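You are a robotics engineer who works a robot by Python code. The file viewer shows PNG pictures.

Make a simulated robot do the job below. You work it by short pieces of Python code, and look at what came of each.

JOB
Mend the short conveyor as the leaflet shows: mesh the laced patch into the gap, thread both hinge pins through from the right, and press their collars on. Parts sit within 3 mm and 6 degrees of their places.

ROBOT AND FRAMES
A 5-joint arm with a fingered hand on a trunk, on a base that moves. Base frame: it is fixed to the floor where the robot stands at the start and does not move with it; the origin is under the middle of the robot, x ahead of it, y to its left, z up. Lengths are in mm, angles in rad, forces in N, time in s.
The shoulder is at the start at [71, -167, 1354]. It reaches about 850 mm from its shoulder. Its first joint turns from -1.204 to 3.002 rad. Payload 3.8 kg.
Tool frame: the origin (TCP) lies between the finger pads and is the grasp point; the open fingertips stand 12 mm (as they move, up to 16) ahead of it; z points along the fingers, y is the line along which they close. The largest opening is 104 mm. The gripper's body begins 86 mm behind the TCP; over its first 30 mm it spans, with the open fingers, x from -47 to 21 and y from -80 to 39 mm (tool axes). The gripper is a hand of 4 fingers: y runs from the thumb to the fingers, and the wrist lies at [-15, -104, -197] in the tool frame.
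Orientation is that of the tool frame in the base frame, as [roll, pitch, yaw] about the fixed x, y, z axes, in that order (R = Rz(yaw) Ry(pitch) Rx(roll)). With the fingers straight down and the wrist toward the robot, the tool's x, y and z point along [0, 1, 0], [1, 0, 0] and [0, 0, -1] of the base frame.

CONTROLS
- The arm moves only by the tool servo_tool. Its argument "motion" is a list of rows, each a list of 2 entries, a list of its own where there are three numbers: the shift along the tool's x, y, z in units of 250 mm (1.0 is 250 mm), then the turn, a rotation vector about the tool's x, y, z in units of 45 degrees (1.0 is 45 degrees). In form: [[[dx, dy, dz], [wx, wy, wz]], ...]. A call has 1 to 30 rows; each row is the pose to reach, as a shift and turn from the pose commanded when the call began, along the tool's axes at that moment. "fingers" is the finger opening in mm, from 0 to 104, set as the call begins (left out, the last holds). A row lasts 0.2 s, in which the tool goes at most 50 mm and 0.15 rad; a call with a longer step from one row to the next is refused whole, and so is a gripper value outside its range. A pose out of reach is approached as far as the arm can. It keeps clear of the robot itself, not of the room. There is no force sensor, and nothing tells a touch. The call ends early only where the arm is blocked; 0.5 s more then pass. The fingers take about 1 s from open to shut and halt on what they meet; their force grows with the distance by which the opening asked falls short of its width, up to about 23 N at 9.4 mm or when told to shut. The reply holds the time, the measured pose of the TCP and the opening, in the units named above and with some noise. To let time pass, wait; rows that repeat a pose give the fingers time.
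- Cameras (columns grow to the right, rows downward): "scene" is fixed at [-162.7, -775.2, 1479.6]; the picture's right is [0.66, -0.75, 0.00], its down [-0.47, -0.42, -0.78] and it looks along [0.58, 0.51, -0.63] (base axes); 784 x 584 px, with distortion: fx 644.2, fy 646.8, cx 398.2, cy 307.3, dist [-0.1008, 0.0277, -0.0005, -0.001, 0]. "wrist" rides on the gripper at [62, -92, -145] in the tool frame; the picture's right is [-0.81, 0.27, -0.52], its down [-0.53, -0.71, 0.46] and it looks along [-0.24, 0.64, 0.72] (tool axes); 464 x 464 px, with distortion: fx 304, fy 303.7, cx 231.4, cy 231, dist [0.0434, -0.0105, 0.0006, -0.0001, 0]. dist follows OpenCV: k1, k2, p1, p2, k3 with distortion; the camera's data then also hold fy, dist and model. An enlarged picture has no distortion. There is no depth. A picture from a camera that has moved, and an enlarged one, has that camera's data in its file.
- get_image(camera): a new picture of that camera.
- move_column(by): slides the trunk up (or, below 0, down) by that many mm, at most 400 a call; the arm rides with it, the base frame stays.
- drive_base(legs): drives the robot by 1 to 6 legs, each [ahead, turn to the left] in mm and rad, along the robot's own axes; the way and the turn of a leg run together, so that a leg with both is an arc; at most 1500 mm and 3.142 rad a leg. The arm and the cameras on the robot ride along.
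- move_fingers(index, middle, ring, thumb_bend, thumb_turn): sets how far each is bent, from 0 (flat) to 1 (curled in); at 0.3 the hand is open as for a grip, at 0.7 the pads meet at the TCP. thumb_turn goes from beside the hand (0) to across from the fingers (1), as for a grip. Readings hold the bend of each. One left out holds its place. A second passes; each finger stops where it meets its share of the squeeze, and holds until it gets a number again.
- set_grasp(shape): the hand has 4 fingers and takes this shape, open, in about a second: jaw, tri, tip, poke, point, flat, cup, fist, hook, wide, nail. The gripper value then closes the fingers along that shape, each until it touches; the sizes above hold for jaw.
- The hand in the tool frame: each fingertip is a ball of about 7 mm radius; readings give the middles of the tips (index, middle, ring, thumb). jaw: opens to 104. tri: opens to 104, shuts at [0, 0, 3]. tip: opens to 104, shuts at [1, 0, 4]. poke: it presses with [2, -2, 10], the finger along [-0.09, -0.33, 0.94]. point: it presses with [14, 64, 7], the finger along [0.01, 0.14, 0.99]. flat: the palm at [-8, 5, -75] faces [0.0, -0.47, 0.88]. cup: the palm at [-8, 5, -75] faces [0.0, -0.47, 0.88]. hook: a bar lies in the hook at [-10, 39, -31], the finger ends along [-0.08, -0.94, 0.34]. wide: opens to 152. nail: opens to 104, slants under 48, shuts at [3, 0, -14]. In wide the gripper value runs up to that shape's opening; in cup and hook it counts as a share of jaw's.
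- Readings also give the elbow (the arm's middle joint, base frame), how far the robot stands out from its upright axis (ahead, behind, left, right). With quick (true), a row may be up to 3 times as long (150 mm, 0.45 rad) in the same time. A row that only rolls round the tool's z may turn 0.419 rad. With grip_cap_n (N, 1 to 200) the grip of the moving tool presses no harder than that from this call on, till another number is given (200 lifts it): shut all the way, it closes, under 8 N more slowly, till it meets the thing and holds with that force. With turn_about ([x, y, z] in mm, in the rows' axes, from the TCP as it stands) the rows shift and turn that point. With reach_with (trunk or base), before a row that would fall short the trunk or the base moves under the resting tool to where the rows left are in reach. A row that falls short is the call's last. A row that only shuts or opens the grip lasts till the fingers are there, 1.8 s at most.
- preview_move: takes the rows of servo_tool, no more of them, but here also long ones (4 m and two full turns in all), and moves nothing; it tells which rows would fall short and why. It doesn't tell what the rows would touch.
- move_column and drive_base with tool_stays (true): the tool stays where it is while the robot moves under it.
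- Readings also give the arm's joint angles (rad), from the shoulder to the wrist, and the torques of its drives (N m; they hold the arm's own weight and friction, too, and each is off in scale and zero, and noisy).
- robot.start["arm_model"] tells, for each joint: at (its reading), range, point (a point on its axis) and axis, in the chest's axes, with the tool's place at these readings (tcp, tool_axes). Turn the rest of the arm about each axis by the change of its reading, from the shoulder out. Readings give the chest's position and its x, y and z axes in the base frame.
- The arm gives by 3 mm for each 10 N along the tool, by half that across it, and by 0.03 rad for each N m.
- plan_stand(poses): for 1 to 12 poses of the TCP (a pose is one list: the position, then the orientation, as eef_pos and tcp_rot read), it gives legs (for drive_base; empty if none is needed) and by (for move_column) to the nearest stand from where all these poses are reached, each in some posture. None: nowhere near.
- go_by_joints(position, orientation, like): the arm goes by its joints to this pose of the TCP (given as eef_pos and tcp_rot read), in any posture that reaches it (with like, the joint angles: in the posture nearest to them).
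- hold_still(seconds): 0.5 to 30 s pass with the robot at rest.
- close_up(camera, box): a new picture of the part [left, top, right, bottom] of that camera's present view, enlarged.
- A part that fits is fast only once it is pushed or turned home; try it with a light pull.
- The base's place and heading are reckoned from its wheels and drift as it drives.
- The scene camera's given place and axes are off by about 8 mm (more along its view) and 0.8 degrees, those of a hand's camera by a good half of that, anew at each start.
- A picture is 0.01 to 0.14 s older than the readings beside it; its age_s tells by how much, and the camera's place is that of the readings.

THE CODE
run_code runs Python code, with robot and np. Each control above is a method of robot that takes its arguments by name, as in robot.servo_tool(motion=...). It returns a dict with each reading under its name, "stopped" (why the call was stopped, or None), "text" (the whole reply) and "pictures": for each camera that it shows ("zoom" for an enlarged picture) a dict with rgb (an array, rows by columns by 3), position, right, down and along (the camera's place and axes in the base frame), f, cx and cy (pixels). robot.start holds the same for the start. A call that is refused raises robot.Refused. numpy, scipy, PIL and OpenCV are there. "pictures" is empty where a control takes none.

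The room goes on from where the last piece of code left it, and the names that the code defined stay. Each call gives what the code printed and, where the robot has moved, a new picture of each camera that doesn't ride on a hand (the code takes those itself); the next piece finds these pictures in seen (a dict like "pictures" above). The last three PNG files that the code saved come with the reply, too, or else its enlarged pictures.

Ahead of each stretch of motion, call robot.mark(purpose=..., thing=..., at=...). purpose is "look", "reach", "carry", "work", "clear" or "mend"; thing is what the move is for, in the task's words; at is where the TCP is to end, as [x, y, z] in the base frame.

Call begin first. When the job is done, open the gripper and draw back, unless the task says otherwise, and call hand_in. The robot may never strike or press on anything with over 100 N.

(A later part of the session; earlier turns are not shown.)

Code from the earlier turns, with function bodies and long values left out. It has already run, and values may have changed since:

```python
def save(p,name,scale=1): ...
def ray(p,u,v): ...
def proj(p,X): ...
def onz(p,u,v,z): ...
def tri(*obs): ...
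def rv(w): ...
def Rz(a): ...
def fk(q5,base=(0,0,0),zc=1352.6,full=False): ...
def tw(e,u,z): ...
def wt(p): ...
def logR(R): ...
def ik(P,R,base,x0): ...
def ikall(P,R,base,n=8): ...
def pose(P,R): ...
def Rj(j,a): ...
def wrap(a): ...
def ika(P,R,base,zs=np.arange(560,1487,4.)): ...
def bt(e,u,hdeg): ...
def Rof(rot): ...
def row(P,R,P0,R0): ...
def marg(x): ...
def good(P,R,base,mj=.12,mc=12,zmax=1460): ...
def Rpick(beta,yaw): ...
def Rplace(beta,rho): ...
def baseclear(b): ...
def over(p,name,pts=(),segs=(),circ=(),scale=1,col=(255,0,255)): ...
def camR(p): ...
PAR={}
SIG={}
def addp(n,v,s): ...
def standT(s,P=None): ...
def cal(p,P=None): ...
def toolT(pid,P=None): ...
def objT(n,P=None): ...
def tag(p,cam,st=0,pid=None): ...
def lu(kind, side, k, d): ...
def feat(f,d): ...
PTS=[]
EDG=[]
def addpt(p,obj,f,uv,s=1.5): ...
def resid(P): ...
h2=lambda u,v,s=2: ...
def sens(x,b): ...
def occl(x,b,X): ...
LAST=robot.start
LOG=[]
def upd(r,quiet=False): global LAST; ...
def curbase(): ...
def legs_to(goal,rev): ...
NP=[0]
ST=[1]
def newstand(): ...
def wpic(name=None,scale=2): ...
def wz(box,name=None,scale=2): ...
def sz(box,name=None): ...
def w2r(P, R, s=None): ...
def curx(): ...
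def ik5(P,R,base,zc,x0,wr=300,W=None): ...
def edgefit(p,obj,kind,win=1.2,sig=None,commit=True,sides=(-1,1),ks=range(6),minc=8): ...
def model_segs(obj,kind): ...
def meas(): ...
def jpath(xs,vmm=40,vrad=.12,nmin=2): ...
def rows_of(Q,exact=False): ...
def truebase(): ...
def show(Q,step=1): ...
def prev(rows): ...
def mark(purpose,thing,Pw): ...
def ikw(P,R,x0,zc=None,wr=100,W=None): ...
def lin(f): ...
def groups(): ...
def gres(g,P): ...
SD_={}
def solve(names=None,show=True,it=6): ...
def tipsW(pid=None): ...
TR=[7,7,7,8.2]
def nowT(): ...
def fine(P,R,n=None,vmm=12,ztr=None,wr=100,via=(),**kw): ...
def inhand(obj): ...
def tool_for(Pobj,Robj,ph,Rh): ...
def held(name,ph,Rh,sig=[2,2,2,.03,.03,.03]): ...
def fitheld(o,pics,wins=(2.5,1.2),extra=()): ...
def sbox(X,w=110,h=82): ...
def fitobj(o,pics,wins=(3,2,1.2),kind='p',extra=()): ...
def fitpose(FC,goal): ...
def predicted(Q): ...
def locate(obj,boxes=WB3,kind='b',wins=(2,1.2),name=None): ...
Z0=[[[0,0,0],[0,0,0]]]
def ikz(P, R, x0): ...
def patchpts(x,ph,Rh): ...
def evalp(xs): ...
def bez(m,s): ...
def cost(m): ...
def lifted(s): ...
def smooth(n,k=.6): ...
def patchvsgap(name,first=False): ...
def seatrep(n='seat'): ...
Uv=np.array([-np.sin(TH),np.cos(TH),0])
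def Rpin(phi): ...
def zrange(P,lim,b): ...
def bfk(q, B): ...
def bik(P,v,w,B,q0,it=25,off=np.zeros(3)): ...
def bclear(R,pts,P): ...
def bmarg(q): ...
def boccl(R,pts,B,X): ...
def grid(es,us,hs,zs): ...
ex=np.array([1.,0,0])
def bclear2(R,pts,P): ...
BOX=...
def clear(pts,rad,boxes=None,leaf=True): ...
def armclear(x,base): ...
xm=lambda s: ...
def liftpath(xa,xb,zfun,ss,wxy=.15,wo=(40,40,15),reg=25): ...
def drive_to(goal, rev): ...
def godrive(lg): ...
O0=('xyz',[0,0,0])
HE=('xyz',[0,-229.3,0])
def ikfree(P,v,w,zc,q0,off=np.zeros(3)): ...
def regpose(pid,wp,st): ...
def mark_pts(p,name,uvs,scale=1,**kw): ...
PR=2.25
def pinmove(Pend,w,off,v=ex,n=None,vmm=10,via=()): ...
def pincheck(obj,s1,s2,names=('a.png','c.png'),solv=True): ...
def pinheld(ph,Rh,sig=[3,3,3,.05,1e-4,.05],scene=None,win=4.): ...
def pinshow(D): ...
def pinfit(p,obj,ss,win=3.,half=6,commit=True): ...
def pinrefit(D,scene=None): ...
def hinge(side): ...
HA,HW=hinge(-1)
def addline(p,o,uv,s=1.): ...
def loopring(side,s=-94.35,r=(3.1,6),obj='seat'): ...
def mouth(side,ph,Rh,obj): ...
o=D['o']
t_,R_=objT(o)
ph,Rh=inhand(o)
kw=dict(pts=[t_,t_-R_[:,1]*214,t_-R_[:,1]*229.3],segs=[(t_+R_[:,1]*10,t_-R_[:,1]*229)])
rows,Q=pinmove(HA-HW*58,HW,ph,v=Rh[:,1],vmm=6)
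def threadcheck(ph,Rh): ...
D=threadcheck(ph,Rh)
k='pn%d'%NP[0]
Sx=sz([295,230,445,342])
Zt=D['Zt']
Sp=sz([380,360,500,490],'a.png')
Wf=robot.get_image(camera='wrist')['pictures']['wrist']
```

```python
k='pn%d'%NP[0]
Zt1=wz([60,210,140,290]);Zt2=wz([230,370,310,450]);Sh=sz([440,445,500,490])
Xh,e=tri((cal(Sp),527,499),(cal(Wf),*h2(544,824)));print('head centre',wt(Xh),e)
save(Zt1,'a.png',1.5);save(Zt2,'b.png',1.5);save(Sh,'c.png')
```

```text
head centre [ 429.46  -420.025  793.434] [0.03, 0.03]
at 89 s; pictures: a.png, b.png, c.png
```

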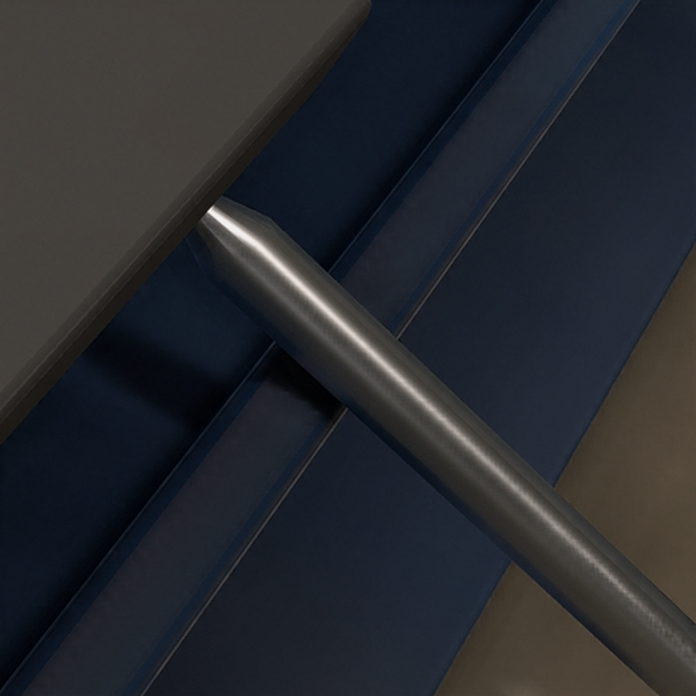

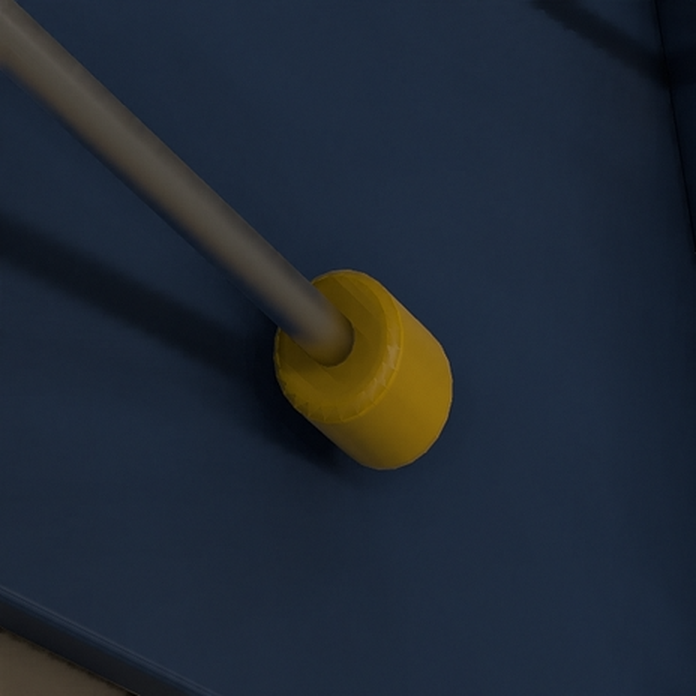

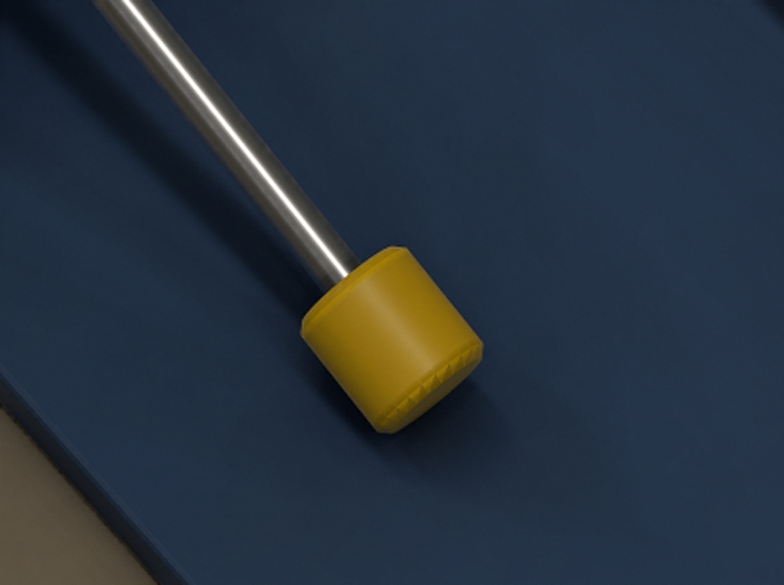

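```python
HC=('xyz',[0,-222,0])
o_,d_=ray(cal(Zt1),*h2(196,206,1.5));ts=np.linspace(150,260,500);tipg=o_+d_*ts[np.abs(np.linalg.norm(o_+np.outer(ts,d_)-Xh,axis=1)-222)[:300].argmin()]
d_=(tipg-Xh)/np.linalg.norm(tipg-Xh);print(wt(tipg),wt(d_))
addp('pinA2',[*tipg,np.arcsin(d_[2]),0,np.arctan2(-d_[0],d_[1])],[8,8,8,.05,1e-4,.05])
addpt(Zt1,'pinA2',O0,h2(196,206,1.5),3);addpt(Zt2,'pinA2',HC,h2(364,370,1.5),2);addpt(Sh,'pinA2',HC,(392,340),3)
solve(['pinA2'],show=False)
Zm1=wz([100,250,250,400])
for w in (4,1.2):
    e1=pinfit(Zt1,'pinA2',[14,22,30,38],w,half=3);e2=pinfit(Zm1,'pinA2',[50,65,80,95,110,150],w);e3=pinfit(Sp,'pinA2',[45,60,75,90,105,120,160,175,190,204],w);solve(['pinA2',k],show=['pinA2',k] if w<2 else False)
tp,Rp=objT('pinA2');print(wt(tp),wt(Rp[:,1]),[wt(tp-Rp[:,1]*s).round(1) for s in (15,115,127,140)])
mark_pts(Sp,'a.png',[a[1] for a in e3],pts=[tp-Rp[:,1]*s for s in (127,222)]);mark_pts(Zm1,'b.png',[a[1] for a in e2],2,pts=[tp-Rp[:,1]*127])
for zc in (1220,1260,1300,1337,1380):
    x,e,Rg,Pg=ikfree(tp-Rp[:,1]*127,ex,Rp[:,1],zc,[-.4,.7,1.8,-.4,.5],np.array([0,0,3.3]))
    print(x.round(2),round(e,1),wt(Rg[:,2]).round(2),round(armclear(x,truebase())),clear(np.array([[8.5,15,4],[-8.5,15,4],[0,-16,3]])@Rg.T+Pg,np.array([7,7,8.2])).round(1))
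```

```text
[ 408.535 -211.407  866.411] [-0.094  0.94   0.329]
14:0.2 22:0.2 30:0.2 | 50:-0.1 65:-0.1 80:0.0 95:-0.3 110:-0.1 150:0.0 | 45:-2.1 60:0.6 75:0.5 90:0.3 105:0.2 120:0.3 160:0.2 175:0.1 190:0.1 204:0.1 | 14:0.1 22:0.1 30:0.1 | 50:-0.1 65:-0.1 80:-0.0 95:-0.2 110:0.0 150:0.1 | 60:0.3 75:0.2 90:0.1 105:0.1 120:0.1 160:-0.0 175:-0.0 190:-0.0 204:0.0 | rms 0.55 n 60 max 1.9
pinA2 [342.6501, -307.8123, 865.9225, 0.3322, 0.0, -0.1608] +- [0.41, 0.194, 0.454, 0.003, 0.0, 0.003]
pn36 [-0.0008, -0.0018, -0.0009, -0.8479, 0.0497, -0.6479] +- [0.001, 0.001, 0.001, 0.234, 0.217, 0.322]
[ 409.319 -211.223  865.923] [-0.089  0.941  0.326] [array([ 410.7, -225.3,  861. ]), array([ 419.6, -319.4,  828.4]), array([ 420.7, -330.7,  824.5]), array([ 421.8, -343. ,  820.3])]
[  -0.54    1.02    1.93   -0.14    1.29 1220.  ] 0.0 [ 0.43  0.33 -0.84] 14 [22.1 12.7  4.6]
[  -0.48    0.81    1.78    0.01    1.09 1260.  ] 0.0 [ 0.52  0.32 -0.79] 12 [22.9 13.9  4. ]
[  -0.42    0.65    1.59    0.19    0.95 1300.  ] 0.0 [ 0.59  0.31 -0.74] 10 [23.7 14.9  3.6]
[  -0.34    0.53    1.38    0.4     0.84 1337.  ] 0.0 [ 0.65  0.3  -0.69] 9 [24.3 15.9  3.3]
[  -0.21    0.41    1.02    0.71    0.74 1380.  ] 0.0 [ 0.74  0.28 -0.61] 7 [25.2 17.1  3.2]
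at 89 s; pictures: a.png, b.png
```

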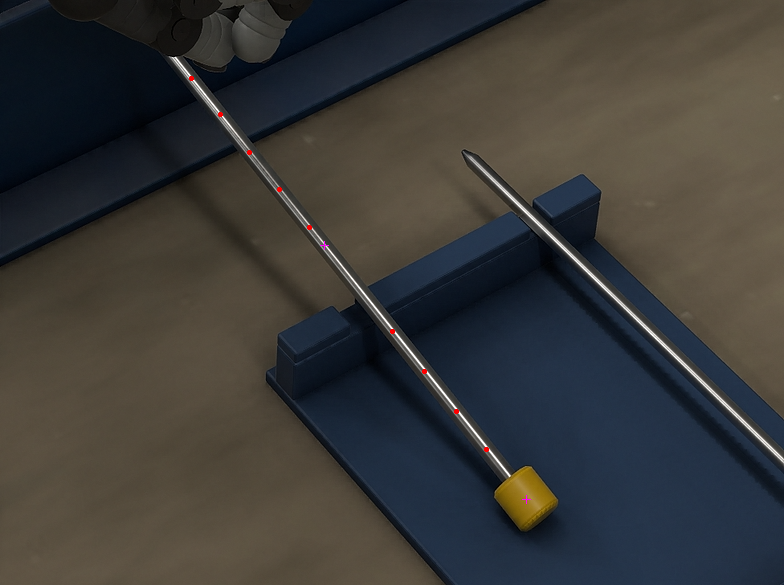

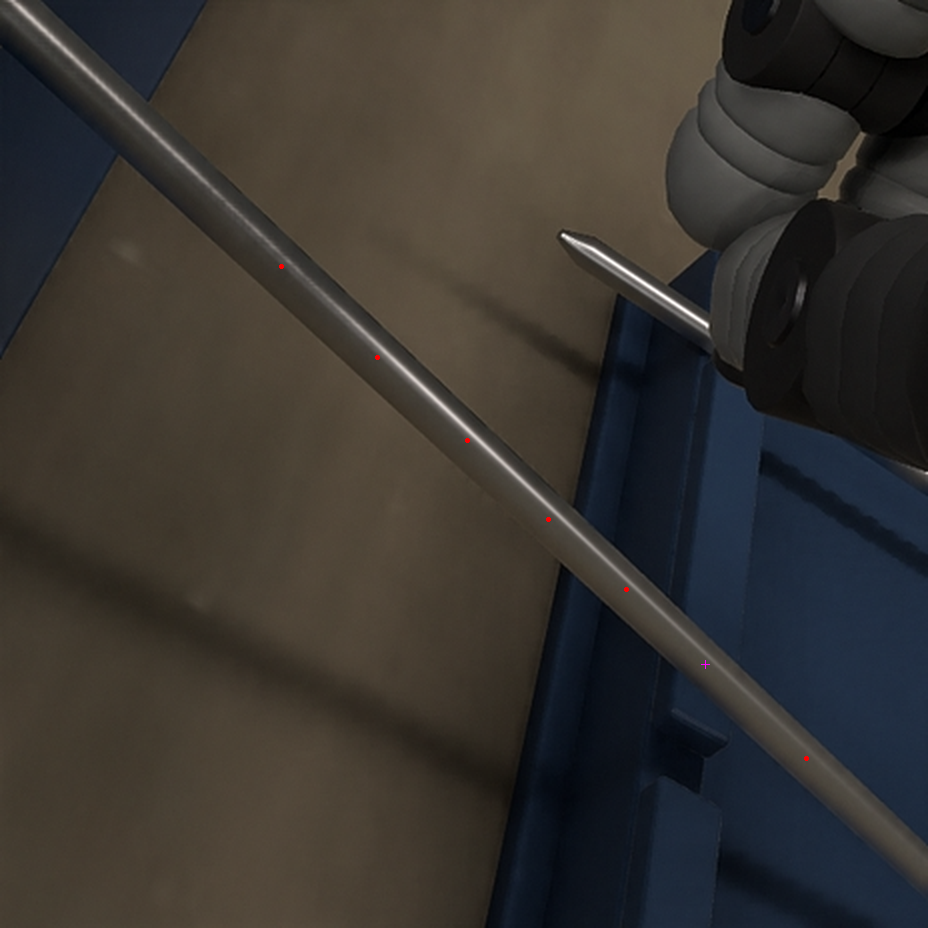

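```python
import inspect
import dis
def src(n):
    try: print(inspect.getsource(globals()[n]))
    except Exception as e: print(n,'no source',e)
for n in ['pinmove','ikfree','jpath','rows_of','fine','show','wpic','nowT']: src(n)
print(LAST.keys())
print(LAST['text'][:1500])
```

```text
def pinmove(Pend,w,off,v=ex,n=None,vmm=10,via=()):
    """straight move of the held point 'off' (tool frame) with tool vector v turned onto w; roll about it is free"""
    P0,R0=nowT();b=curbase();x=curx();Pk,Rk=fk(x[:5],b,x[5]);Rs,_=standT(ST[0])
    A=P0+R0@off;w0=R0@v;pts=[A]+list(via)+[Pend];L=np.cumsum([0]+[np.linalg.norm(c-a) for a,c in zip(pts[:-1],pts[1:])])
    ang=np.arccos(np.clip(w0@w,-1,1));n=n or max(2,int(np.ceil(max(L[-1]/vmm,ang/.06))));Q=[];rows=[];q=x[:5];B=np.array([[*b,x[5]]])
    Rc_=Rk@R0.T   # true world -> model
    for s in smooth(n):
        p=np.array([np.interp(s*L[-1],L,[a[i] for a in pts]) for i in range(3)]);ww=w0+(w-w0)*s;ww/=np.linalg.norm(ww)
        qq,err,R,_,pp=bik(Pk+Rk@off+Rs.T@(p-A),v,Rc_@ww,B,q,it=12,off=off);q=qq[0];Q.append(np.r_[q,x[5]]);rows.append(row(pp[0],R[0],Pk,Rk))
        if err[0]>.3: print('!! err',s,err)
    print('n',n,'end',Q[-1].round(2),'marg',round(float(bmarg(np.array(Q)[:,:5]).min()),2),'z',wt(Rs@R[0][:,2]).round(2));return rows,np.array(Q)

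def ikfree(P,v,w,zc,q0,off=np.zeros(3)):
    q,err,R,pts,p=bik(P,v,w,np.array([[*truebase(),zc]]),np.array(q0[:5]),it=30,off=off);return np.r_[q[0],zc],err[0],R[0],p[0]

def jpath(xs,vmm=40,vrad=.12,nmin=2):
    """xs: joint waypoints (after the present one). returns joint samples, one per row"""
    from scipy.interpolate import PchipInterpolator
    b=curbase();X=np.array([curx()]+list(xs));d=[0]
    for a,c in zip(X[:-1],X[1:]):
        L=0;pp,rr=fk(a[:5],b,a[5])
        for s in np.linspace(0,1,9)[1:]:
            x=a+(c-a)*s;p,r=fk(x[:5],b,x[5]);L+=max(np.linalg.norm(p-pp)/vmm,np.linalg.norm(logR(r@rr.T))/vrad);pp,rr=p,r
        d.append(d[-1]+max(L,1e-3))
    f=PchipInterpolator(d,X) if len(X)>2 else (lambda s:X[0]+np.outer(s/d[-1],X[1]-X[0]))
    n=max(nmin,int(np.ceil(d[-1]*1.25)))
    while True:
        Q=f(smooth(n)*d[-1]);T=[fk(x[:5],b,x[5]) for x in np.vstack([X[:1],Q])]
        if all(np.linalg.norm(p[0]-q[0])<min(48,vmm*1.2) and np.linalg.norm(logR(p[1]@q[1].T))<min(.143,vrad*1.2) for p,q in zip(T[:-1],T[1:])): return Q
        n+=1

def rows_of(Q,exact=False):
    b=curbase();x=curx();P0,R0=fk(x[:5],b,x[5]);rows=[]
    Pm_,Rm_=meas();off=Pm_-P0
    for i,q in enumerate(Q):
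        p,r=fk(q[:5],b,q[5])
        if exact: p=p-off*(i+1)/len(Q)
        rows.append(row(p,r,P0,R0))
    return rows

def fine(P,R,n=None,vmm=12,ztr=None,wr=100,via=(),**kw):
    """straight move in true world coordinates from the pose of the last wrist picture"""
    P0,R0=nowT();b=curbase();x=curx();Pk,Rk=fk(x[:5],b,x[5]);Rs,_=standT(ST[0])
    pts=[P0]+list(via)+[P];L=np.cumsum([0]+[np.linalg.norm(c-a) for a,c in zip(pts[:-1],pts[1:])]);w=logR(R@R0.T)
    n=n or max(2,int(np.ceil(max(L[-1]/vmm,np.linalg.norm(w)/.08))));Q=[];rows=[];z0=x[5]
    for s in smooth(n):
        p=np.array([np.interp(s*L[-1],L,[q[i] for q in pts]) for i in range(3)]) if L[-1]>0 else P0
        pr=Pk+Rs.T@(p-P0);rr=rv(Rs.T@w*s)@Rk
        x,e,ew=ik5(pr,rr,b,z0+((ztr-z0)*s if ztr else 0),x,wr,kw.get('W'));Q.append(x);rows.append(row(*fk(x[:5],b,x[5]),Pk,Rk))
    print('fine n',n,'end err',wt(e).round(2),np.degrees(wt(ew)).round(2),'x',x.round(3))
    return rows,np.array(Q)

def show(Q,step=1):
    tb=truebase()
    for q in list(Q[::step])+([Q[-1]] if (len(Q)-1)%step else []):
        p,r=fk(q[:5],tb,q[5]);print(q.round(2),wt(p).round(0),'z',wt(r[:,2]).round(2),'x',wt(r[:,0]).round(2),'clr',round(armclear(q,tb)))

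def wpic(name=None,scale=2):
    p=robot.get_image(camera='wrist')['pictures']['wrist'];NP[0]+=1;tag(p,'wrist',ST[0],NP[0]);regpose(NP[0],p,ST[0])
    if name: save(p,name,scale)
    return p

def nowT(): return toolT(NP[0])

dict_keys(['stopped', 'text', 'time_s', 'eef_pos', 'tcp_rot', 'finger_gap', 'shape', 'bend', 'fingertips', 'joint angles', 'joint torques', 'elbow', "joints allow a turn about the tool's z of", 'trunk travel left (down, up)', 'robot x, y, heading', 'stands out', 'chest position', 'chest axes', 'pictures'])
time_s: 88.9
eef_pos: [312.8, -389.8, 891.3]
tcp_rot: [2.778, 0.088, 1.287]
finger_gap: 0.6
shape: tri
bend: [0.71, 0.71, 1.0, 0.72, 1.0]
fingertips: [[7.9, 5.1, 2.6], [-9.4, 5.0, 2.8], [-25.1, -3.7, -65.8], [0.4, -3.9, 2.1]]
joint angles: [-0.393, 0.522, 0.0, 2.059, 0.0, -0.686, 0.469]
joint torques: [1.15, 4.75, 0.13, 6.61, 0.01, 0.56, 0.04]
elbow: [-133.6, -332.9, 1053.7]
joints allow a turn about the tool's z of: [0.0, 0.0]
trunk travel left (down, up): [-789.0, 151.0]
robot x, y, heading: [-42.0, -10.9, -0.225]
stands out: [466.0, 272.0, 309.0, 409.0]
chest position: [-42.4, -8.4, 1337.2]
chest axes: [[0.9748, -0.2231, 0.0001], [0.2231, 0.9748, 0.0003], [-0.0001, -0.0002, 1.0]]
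at 89 s; pictures: none, as the robot has not moved
```

```python
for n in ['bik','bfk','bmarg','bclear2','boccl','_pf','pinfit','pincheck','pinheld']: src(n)
print(BOX)
pS=sz([0,0,784,584],'s.png'); wp=wpic('w.png')
```

```text
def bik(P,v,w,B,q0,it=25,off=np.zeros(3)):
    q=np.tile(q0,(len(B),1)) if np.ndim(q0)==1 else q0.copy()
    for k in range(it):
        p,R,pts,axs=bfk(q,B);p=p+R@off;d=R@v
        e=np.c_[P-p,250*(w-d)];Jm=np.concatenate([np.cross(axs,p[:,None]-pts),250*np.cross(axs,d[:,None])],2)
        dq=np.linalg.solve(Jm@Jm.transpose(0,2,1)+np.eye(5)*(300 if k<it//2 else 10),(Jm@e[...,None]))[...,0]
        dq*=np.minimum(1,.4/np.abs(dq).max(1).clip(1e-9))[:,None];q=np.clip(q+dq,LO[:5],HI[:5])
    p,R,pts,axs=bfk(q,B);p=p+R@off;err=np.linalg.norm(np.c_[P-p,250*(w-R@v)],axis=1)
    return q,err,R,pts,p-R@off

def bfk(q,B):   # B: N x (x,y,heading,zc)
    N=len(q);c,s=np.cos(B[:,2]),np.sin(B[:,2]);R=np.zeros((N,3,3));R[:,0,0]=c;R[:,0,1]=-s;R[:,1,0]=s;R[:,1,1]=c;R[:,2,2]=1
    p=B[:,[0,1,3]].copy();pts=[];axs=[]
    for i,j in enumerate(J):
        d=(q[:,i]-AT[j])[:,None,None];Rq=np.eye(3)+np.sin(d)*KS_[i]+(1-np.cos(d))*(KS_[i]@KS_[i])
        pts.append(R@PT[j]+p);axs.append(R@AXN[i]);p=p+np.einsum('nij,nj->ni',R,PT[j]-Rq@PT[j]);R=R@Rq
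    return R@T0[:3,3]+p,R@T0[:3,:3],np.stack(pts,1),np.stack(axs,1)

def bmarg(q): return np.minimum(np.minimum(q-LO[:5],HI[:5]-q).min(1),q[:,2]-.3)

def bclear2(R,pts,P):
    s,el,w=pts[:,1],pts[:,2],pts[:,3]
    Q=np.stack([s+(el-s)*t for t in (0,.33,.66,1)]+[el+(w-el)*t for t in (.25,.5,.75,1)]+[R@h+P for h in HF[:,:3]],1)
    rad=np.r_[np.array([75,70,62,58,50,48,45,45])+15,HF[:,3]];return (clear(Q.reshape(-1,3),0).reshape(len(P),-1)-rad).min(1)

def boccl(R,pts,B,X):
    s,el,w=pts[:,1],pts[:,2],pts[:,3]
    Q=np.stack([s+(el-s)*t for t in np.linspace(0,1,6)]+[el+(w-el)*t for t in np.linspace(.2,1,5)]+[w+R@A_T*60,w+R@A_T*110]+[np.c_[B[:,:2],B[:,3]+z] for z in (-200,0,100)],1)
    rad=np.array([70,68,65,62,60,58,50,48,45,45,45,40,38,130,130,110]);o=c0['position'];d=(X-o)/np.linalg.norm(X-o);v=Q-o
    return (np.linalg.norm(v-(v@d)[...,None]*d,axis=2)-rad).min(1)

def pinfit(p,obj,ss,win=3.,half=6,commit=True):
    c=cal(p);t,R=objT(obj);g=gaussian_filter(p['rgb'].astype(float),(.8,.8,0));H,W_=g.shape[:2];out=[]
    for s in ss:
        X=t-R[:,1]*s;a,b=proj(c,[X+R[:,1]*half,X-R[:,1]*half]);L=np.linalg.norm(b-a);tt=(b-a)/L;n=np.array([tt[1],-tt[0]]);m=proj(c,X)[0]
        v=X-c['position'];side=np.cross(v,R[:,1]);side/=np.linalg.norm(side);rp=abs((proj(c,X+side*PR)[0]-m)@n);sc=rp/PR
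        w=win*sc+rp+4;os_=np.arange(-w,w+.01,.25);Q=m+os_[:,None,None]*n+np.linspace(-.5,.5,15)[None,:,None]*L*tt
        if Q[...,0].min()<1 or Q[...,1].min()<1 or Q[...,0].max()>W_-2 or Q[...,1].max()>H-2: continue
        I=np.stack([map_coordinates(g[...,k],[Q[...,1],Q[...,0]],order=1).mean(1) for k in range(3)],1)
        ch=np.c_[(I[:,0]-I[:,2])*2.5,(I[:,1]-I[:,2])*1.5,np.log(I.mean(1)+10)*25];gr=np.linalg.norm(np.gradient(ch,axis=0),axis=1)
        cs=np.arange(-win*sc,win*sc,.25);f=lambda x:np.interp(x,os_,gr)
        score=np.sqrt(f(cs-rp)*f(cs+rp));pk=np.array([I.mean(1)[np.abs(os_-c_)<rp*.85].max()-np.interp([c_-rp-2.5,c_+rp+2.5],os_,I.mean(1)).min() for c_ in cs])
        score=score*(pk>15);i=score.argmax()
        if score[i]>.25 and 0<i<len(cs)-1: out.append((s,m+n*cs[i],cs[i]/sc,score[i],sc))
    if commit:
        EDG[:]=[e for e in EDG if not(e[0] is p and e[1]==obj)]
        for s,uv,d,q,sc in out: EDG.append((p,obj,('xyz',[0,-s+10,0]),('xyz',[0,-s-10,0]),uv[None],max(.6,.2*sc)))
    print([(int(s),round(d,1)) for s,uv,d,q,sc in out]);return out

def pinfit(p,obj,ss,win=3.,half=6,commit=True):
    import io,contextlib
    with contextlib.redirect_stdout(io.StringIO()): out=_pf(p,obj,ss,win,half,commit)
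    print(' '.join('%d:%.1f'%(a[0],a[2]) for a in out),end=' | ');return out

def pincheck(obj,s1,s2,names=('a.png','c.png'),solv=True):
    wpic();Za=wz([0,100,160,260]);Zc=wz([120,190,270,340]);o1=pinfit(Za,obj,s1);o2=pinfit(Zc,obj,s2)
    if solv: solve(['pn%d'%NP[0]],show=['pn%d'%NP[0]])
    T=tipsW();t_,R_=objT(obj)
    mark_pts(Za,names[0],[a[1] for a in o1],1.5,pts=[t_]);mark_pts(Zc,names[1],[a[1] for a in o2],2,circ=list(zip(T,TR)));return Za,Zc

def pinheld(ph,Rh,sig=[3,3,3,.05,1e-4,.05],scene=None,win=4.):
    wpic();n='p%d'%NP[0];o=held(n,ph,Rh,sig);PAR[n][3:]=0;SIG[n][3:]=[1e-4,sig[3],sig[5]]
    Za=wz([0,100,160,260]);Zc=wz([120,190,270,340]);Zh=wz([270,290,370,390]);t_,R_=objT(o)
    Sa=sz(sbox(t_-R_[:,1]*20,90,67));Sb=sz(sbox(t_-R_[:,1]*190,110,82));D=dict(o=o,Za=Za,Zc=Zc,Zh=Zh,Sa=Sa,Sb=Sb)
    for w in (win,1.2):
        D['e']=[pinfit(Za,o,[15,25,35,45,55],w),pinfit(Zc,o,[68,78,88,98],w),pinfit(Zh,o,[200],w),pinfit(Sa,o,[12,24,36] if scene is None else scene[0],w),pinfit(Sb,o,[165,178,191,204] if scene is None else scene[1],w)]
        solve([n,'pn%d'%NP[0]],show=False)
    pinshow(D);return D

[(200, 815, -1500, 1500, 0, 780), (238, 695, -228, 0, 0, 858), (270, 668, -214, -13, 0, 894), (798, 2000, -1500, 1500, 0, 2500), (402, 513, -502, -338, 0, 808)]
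at 89 s; pictures: s.png, w.png
```

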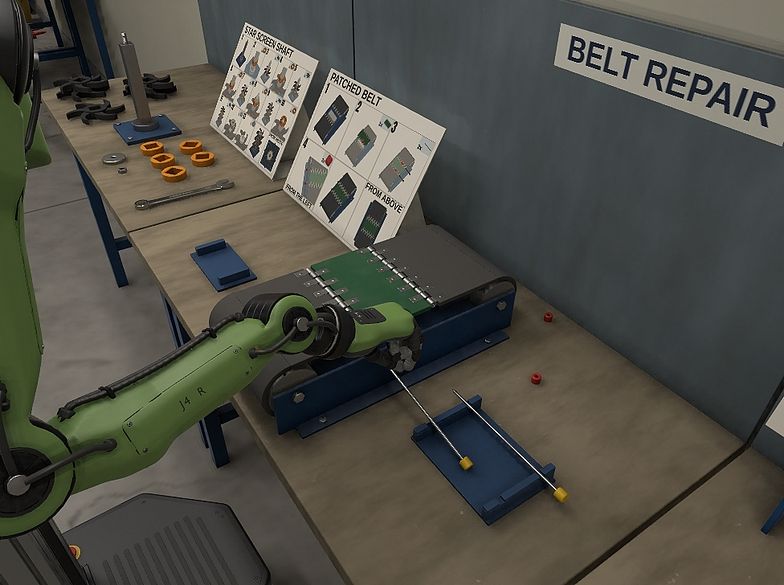

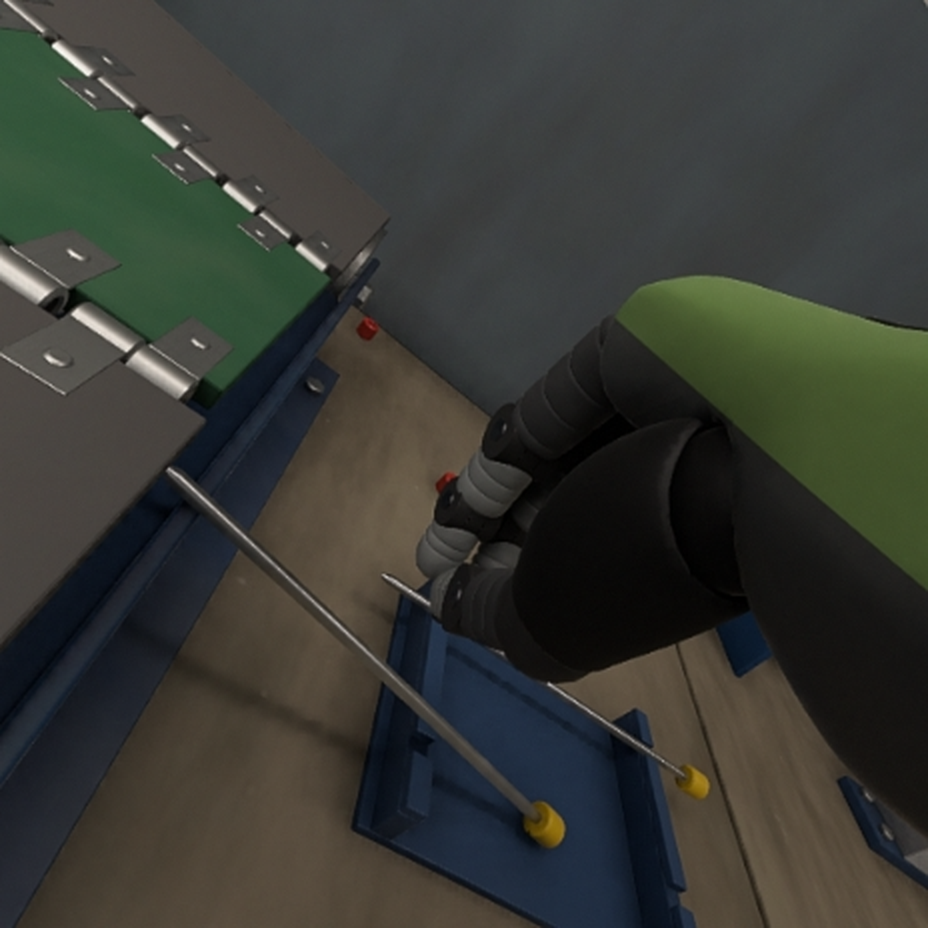

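```python
for n,pid in (('p28',28),('p32',32),('p34',34),('p35',35),('p36',36)):
    t_,R_=objT((n,pid));P,R=toolT(pid);ph=R.T@(t_-P);d=R.T@R_[:,1];s=ph[0]/d[0]
    print(n,'tip',wt(t_).round(1),'dir',wt(R_[:,1]).round(3),'| TCP',wt(P).round(1),'in hand dir',d.round(3),'at x=0',(ph-d*s).round(1),'s',round(s,1),'sd',SD_.get(n,np.zeros(1)).round(3))
for l in LOG[-14:]: print(l['time_s'],l['stopped'],wt(l['eef_pos']).round(1),l['finger_gap'],l['bend'],[l['fingertips'][i] for i in (0,1,3)],l['joint torques'])
for o in('conv','seat','seat2'):
    t_,R_=objT(o);print(o,wt(t_).round(2),[wt(t_+R_@[s*60,-94.35,0]).round(2) for s in(-1,1)],wt(R_[:,1]).round(4),wt(R_[:,0]).round(4),SD_[o].round(3))
print(PR,TR,PAR['dim'])
```

```text
p28 tip [ 423.1 -308.8  805.7] dir [ 0.002  1.    -0.001] | TCP [ 422.6 -429.6  807.4] in hand dir [ 1.     0.003 -0.001] at x=0 [ 0.  -0.4  1.6] s 120.8 sd [0.]
p32 tip [ 420.9 -332.   828.3] dir [-0.008  0.997  0.082] | TCP [ 422.2 -451.2  820.7] in hand dir [ 0.997  0.019 -0.078] at x=0 [ 0.  -1.3  1.9] s 119.6 sd [0.285 0.387 0.599 0.    0.004 0.002]
p34 tip [ 407.  -235.   888.2] dir [-0.012  1.     0.019] | TCP [ 408.8 -354.3  888.7] in hand dir [ 0.995  0.017 -0.101] at x=0 [ 0.  -1.3  2.5] s 119.6 sd [0.316 0.484 0.733 0.    0.004 0.003]
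p35 tip [ 407.7 -212.2  887.9] dir [ 0.002  1.    -0.009] | TCP [ 407.6 -330.9  891.8] in hand dir [ 0.996  0.018 -0.092] at x=0 [ 0.  -1.2  2.6] s 118.9 sd [0.313 0.466 0.678 0.    0.003 0.002]
p36 tip [ 407.8 -172.9  887.6] dir [-0.002  1.     0.002] | TCP [ 408.3 -291.5  890.3] in hand dir [ 0.996  0.018 -0.092] at x=0 [ 0.  -1.2  2.6] s 118.9 sd [0.]
71.7 None [ 402.5 -328.6  981.4] 102.8 [0.31, 0.3, 0.93, 0.33, 0.97] [[8.9, 58.1, 3.1], [-9.2, 59.2, 3.4], [-0.5, -58.9, 1.5]] [1.74, 5.89, 0.13, 5.79, 0.0, 0.56, 0.05]
73.2 None [ 401.7 -437.3  984.8] 24.0 [0.61, 0.61, 0.95, 0.6, 1.0] [[9.1, 18.0, 3.9], [-8.6, 18.0, 3.4], [0.1, -20.5, 3.4]] [2.14, 8.47, 0.14, 2.91, 0.01, 0.39, 0.02]
75.5 None [ 401.6 -437.1  832.1] 19.7 [0.62, 0.62, 0.95, 0.62, 1.0] [[8.3, 16.8, 4.1], [-9.1, 17.0, 4.1], [-0.4, -17.9, 3.1]] [2.16, 8.44, 0.16, 2.81, 0.02, 0.4, 0.01]
76.7 None [ 412.8 -438.2  807.7] 19.7 [0.62, 0.62, 0.95, 0.62, 1.0] [[8.3, 16.8, 4.1], [-9.1, 17.0, 4.1], [-0.4, -17.9, 3.1]] [2.08, 8.57, 0.18, 4.02, 0.0, 0.39, 0.03]
78.0 None [ 413.  -438.3  807.5] 0.4 [0.71, 0.71, 0.97, 0.72, 1.0] [[5.6, 4.5, 4.8], [-8.6, 2.9, 1.9], [0.6, -3.5, 1.2]] [1.56, 8.5, 0.16, 3.87, 0.01, 0.51, 0.07]
79.3 None [ 412.8 -438.1  807.8] 7.7 [0.67, 0.67, 0.95, 0.67, 1.0] [[9.1, 12.1, 4.1], [-7.2, 11.5, 4.3], [-0.2, -12.6, 2.8]] [1.82, 8.89, 0.21, 3.93, 0.0, 0.46, 0.07]
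80.6 None [ 410.2 -459.2  809.2] 7.7 [0.67, 0.67, 0.95, 0.67, 1.0] [[9.1, 12.1, 4.1], [-7.2, 11.5, 4.3], [-0.2, -12.6, 2.8]] [2.04, 8.67, 0.16, 3.01, 0.01, 0.46, 0.02]
81.3 None [ 413.1 -458.6  808.2] 7.7 [0.67, 0.67, 0.95, 0.67, 1.0] [[9.1, 12.1, 4.1], [-7.2, 11.5, 4.3], [-0.2, -12.6, 2.8]] [2.02, 9.02, 0.13, 3.27, 0.01, 0.48, 0.01]
82.2 None [ 413.1 -459.   808.1] 2.6 [0.7, 0.7, 0.96, 0.69, 1.0] [[8.7, 8.3, 3.6], [-8.0, 7.1, 3.8], [0.0, -8.5, 3.4]] [1.68, 8.8, 0.15, 3.31, 0.02, 0.49, 0.04]
83.2 None [ 412.3 -458.5  821. ] 1.2 [0.7, 0.7, 1.0, 0.69, 1.0] [[8.7, 6.7, 3.4], [-8.0, 7.0, 4.2], [0.0, -8.5, 3.4]] [1.72, 9.46, 0.13, 3.54, 0.0, 0.45, 0.1]
84.6 None [ 411.3 -459.8  893.4] 1.2 [0.7, 0.7, 1.0, 0.69, 1.0] [[8.7, 6.7, 3.4], [-8.0, 7.0, 4.2], [0.0, -8.5, 3.4]] [1.75, 9.54, 0.16, 3.4, 0.0, 0.46, 0.09]
86.0 None [ 399.9 -361.8  888.7] 1.2 [0.7, 0.7, 1.0, 0.69, 1.0] [[8.7, 6.7, 3.4], [-8.0, 7.0, 4.2], [0.0, -8.5, 3.4]] [1.25, 7.47, 0.14, 5.5, 0.0, 0.59, 0.11]
87.1 None [ 401.4 -340.   892.6] 0.6 [0.69, 0.7, 1.0, 0.69, 1.0] [[7.4, 8.1, 4.9], [-8.0, 7.0, 4.2], [0.0, -8.5, 3.4]] [1.7, 6.65, 0.12, 5.92, 0.0, 0.53, 0.03]
88.9 None [ 401.2 -298.1  891.3] 0.6 [0.71, 0.71, 1.0, 0.72, 1.0] [[7.9, 5.1, 2.6], [-9.4, 5.0, 2.8], [0.4, -3.9, 2.1]] [1.15, 4.75, 0.13, 6.61, 0.01, 0.56, 0.04]
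conv [ 468.17 -113.21  887.92] [array([ 408.11, -207.52,  887.91]), array([ 528.11, -207.59,  887.92])] [0.001 1.    0.   ] [ 1.    -0.001  0.   ] [0.453 0.419 0.196 0.    0.    0.002]
seat [ 467.52 -113.76  887.83] [array([ 407.92, -208.35,  887.88]), array([ 527.91, -207.86,  887.74])] [-0.004  1.     0.   ] [ 1.     0.004 -0.001] [0.464 0.434 0.218 0.001 0.001 0.002]
seat2 [ 467.96 -111.63  887.81] [array([ 407.23, -205.51,  887.88]), array([ 527.22, -206.44,  887.59])] [0.008 1.    0.001] [ 1.    -0.008 -0.002] [0.165 0.136 0.152 0.001 0.001 0.001]
2.25 [7, 7, 7, 8.2] [ 32.029 119.997  18.041   4.63   25.931   6.355   4.423   7.06    3.99   99.795]
at 89 s; pictures: none, as the robot has not moved
```

```python
def hinge(side,obj='seat2'):
    tc,Rcv=objT('conv');ts,Rs_=objT(obj);a=tc+Rcv@[side*60,0,0];b=ts+Rs_@[side*60,0,0];w=(Rcv[:,1]+Rs_[:,1])/2;return (a+b)/2,w/np.linalg.norm(w)
tA,RA=objT('pinA2');wA=RA[:,1];SG=122.
Pg=tA-wA*SG
x0=curx()
xh,e,Rh_,Ph_=ikfree(Pg,ex,wA,x0[5],[-.34,.53,1.38,.40,.84],off=np.array([0,-.3,21.]))
xg,e2,Rg_,Pg_=ikfree(Pg,ex,wA,x0[5],xh,off=np.array([0,-.3,3.5]))
print(e,e2,xh.round(2),xg.round(2),wt(Ph_).round(1),wt(Pg_).round(1),wt(Rg_[:,2]).round(2))
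Q=jpath([xh],vmm=25,vrad=.10);show(Q);rows=rows_of(Q);print(prev(rows))
tb=truebase()
def tipclr(Q,g,obj):
    t_,R_=objT(obj);out=[]
    for q in Q:
        p,r=fk(q[:5],tb,q[5]);T=np.array([[8.5,7+g/2,3.7],[-8.5,7+g/2,3.7],[0,-8-g/2,3.3]])@r.T+p
        v=T-t_;d=np.linalg.norm(v-np.outer(v@R_[:,1],R_[:,1]),axis=1)-np.array([7,7,8.2])-2.25
        out.append((round(d.min(),1),round(float((clear(T,0)-np.array([7,7,8.2])).min()),1)))
    return out
print(tipclr(Q,16,'pinA2'),tipclr([xg],16,'pinA2'))
for zc in (1300,1337,1370):
    h,w=hinge(1)
    for s in (-225,-200,-121):
        x,e,R,P=ikfree(h+w*s,ex,w,zc,xg);q,err,R_,pts,p=bik(h+w*s,ex,w,np.array([[*tb,zc]]),x[:5])
        print(zc,s,x.round(2),round(e,2),wt(R[:,2]).round(2),'clr',bclear2(R_,pts,p).round(),'occl',boccl(R_,pts,np.array([[*tb,zc]]),h-w*95).round())
```

```text
1.5524281741685722e-13 1.6190618792193518e-13 [  -0.41    0.6     1.51    0.28    0.9  1337.2 ] [  -0.35    0.52    1.4     0.38    0.83 1337.2 ] [ 407.8 -332.6  841.7] [ 418.2 -327.1  828.8] [ 0.65  0.3  -0.7 ]
[  -0.39    0.53    2.01   -0.6     0.51 1337.2 ] [ 413. -294.  883.] z [ 0.38 -0.05 -0.92] x [ 0.01  1.   -0.05] clr 60
[  -0.4     0.54    1.93   -0.46    0.57 1337.2 ] [ 419. -299.  874.] z [ 0.43 -0.   -0.9 ] x [0.01 1.   0.  ] clr 50
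[  -0.4     0.55    1.83   -0.29    0.64 1337.2 ] [ 423. -306.  863.] z [ 0.48  0.07 -0.88] x [0.   1.   0.08] clr 43
[  -0.4     0.57    1.73   -0.11    0.72 1337.2 ] [ 423. -313.  854.] z [ 0.53  0.14 -0.84] x [-0.02  0.99  0.16] clr 42
[  -0.41    0.58    1.64    0.06    0.8  1337.2 ] [ 419. -321.  848.] z [ 0.56  0.21 -0.8 ] x [-0.04  0.97  0.23] clr 32
[  -0.41    0.59    1.56    0.2     0.86 1337.2 ] [ 413. -328.  844.] z [ 0.59  0.27 -0.76] x [-0.07  0.95  0.29] clr 28
[  -0.41    0.6     1.51    0.28    0.9  1337.2 ] [ 408. -333.  842.] z [ 0.6   0.31 -0.73] x [-0.09  0.94  0.33] clr 28
every row is in reach
[(np.float64(28.4), 56.7), (np.float64(18.5), 58.5), (np.float64(9.3), 47.6), (np.float64(3.3), 35.6), (np.float64(3.3), 25.6), (np.float64(8.2), 18.7), (np.float64(13.2), 15.7)] [(np.float64(5.3), 8.3)]
1300 -225 [  -0.14    0.56    1.68   -0.2     0.57 1300.  ] 0.0 [ 0.64 -0.   -0.76] clr [51.] occl [24.]
1300 -200 [  -0.14    0.5     1.72   -0.26    0.51 1300.  ] 0.0 [ 0.64 -0.   -0.77] clr [34.] occl [10.]
1300 -121 [  -0.1     0.26    1.83   -0.45    0.27 1300.  ] 0.0 [ 0.59 -0.   -0.8 ] clr [9.] occl [11.]
1337 -225 [  -0.12    0.5     1.54   -0.08    0.51 1337.  ] 0.0 [ 0.65 -0.   -0.76] clr [50.] occl [25.]
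1337 -200 [  -0.12    0.44    1.58   -0.14    0.45 1337.  ] 0.0 [ 0.64 -0.   -0.77] clr [33.] occl [11.]
1337 -121 [  -0.09    0.24    1.7    -0.36    0.25 1337.  ] 0.0 [ 0.58 -0.   -0.81] clr [9.] occl [10.]
1370 -225 [  -0.09    0.44    1.39    0.06    0.45 1370.  ] 0.0 [ 0.66 -0.   -0.75] clr [48.] occl [27.]
1370 -200 [  -0.09    0.39    1.44   -0.01    0.4  1370.  ] 0.0 [ 0.65 -0.   -0.76] clr [32.] occl [12.]
1370 -121 [  -0.08    0.21    1.58   -0.26    0.22 1370.  ] 0.0 [ 0.57 -0.   -0.82] clr [9.] occl [9.]
at 89 s; pictures: scene
```

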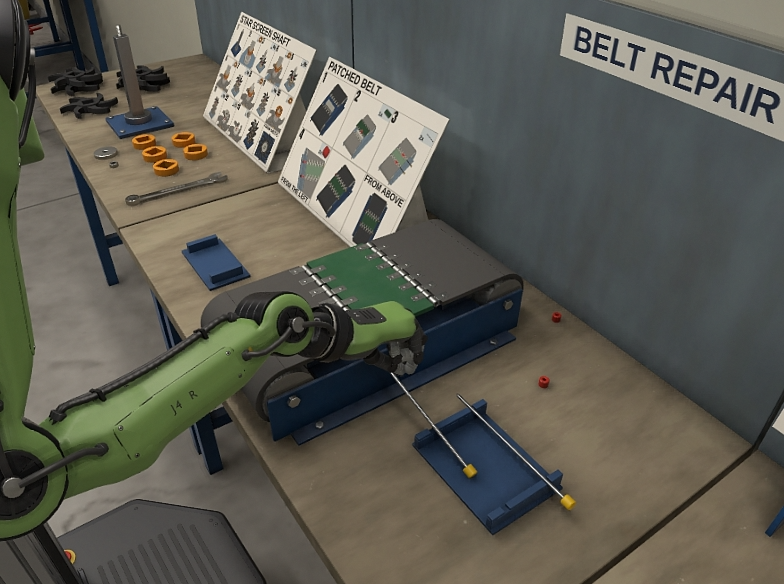

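```python
rows,Q=pinmove(Pg,wA,np.array([0,-.3,21.]),n=8)
print(tipclr(Q,16,'pinA2'));print(prev(rows),max(np.linalg.norm(logR(rv(np.array(a[1])*np.pi/4).T@rv(np.array(b[1])*np.pi/4))) for a,b in zip([Z0]+rows[:-1],rows)))
if min(a[0] for a in tipclr(Q,16,'pinA2'))>8:
    mark('mend','near hinge pin',Pg_)
    r=upd(robot.servo_tool(motion=rows,fingers=17))
    Za,Zc=pincheck('pinA2',[15,25,35,45],[60,70,80,90,100])
    Sa=sz(sbox(Pg,130,97));T=tipsW();over(cal(Sa),'b.png',circ=list(zip(T,TR)),segs=[(tA,tA-wA*229)])
```

```text
n 8 end [  -0.41    0.6     1.5     0.29    0.9  1337.2 ] marg 0.48 z [ 0.61  0.31 -0.73]
[(np.float64(33.5), 58.1), (np.float64(30.2), 60.6), (np.float64(26.2), 56.8), (np.float64(22.2), 46.7), (np.float64(18.7), 36.5), (np.float64(16.2), 27.3), (np.float64(14.8), 19.9), (np.float64(13.1), 15.3)]
Traceback (most recent call last):
  File "code91", line 2, in <module>
    print(tipclr(Q,16,'pinA2'));print(prev(rows),max(np.linalg.norm(logR(rv(np.array(a[1])*np.pi/4).T@rv(np.array(b[1])*np.pi/4))) for a,b in zip([Z0]+rows[:-1],rows)))
                                                 ~~~^^^^^^^^^^^^^^^^^^^^^^^^^^^^^^^^^^^^^^^^^^^^^^^^^^^^^^^^^^^^^^^^^^^^^^^^^^^^^^^^^^^^^^^^^^^^^^^^^^^^^^^^^^^^^^^^^^^
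  File "code91", line 2, in <genexpr>
    print(tipclr(Q,16,'pinA2'));print(prev(rows),max(np.linalg.norm(logR(rv(np.array(a[1])*np.pi/4).T@rv(np.array(b[1])*np.pi/4))) for a,b in zip([Z0]+rows[:-1],rows)))
                                                                                     ~^^^
IndexError: list index out of range
at 89 s; pictures: scene
```

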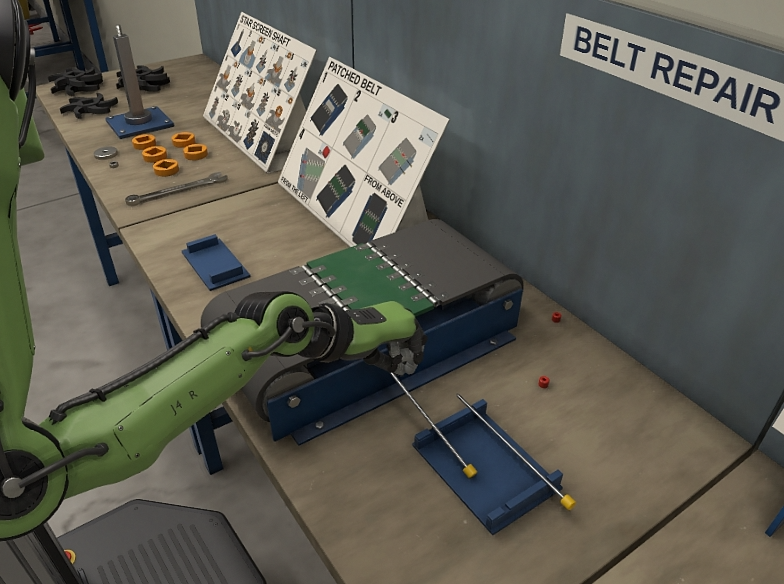

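```python
print(Z0,prev(rows))
mark('mend','near hinge pin',Pg_)
r=upd(robot.servo_tool(motion=rows,fingers=17))
Za,Zc=pincheck('pinA2',[15,25,35,45],[60,70,80,90,100])
Sa=sz(sbox(Pg,130,97));T=tipsW();over(cal(Sa),'b.png',circ=list(zip(T,TR)),segs=[(tA,tA-wA*229)])
```

```text
[[[0, 0, 0], [0, 0, 0]]] every row is in reach
t 90.9 stop None tcp(e,u,z) [ 399.9 -340.7  842.1] rot [2.455, -0.334, 1.393] gap 14.9 
  q [-0.415, 0.595, 0.0, 1.506, 0.0, 0.291, 0.897] chest [-42.3, -8.6, 1337.2] base [-42.0, -10.9, -0.225] 
  tips [[9.2, 15.0, 4.0], [-8.3, 16.4, 4.3], [-24.4, -6.1, -55.7], [0.2, -17.3, 3.2]] bend [0.63, 0.63, 0.95, 0.64, 1.0] tq [1.16, 6.08, 0.12, 5.35, 0.0, 0.64, -0.01]
15:-0.7 25:-0.7 35:-0.7 45:-0.7 | 70:-1.4 80:-1.0 90:-1.0 100:-1.0 | rms 1.05 n 8 max 2.7
pn38 [-0.0022, -0.0011, 0.0004, 0.2067, -0.2331, 0.5575] +- [0.002, 0.002, 0.002, 0.577, 0.57, 0.401]
at 91 s; pictures: scene, a.png, c.png, b.png
```

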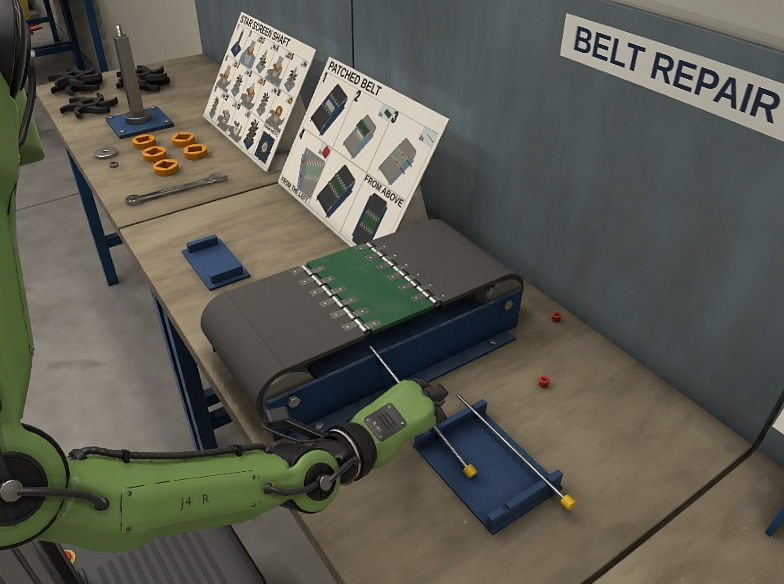

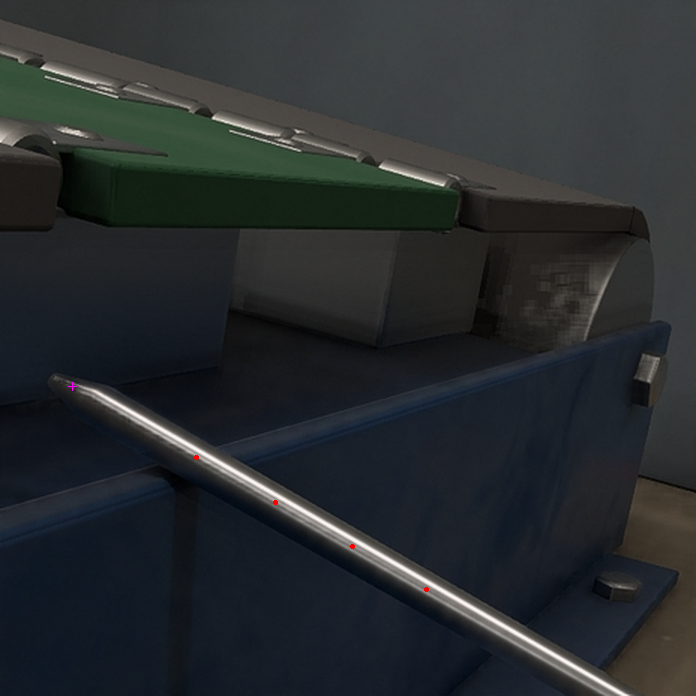

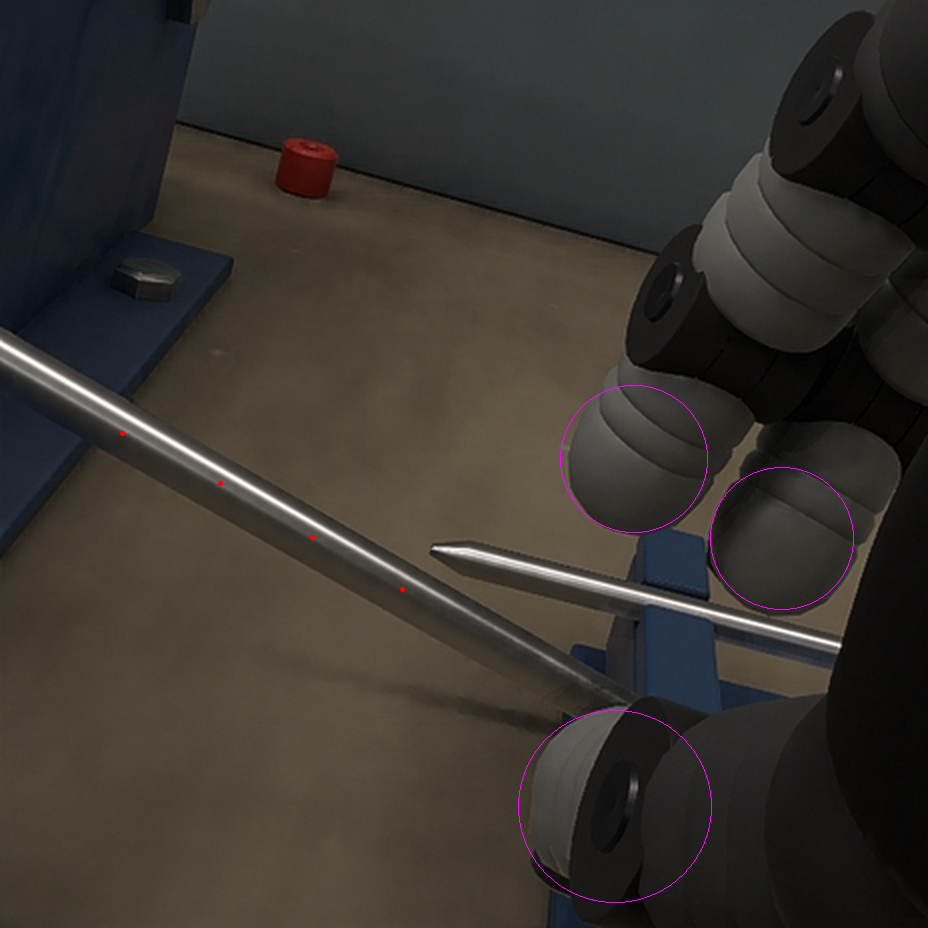

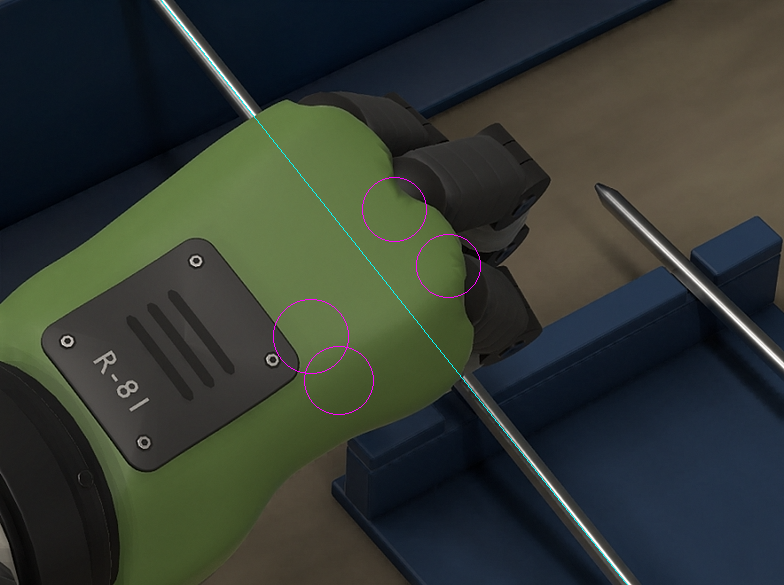

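```python
St=sz(sbox(tA-wA*25,70,52));Sh=sz(sbox(tA-wA*200,70,52));Zh=wz([230,290,370,430])
kw=dict(pts=[tA,tA-wA*214,tA-wA*229.3])
over(cal(St),'a.png',**kw);over(cal(Sh),'b.png',**kw);over(cal(Zh),'c.png',scale=1.5,**kw)
print([ (p_['cam'],p_.get('pid'),f,uv) for p_,o,f,uv,s in PTS if o=='pinA2'],[(e[0]['cam'],e[0].get('pid')) for e in EDG if e[1]=='pinA2'],SD_['pinA2'],SIG['pinA2'])
```

```text
[('wrist', 36, ('xyz', [0, 0, 0]), array([130.5  , 137.167])), ('wrist', 36, ('xyz', [0, -222, 0]), array([242.5, 246.5])), ('scene', None, ('xyz', [0, -222, 0]), array([392., 340.]))] [('wrist', 36), ('wrist', 36), ('wrist', 36), ('wrist', 36), ('wrist', 36), ('wrist', 36), ('wrist', 36), ('wrist', 36), ('wrist', 36), ('scene', None), ('scene', None), ('scene', None), ('scene', None), ('scene', None), ('scene', None), ('scene', None), ('scene', None), ('scene', None), ('wrist', 38), ('wrist', 38), ('wrist', 38), ('wrist', 38), ('wrist', 38), ('wrist', 38), ('wrist', 38), ('wrist', 38)] [0.41  0.194 0.454 0.003 0.    0.003] [8.   8.   8.   0.05 0.   0.05]
at 91 s; pictures: a.png, b.png, c.png
```

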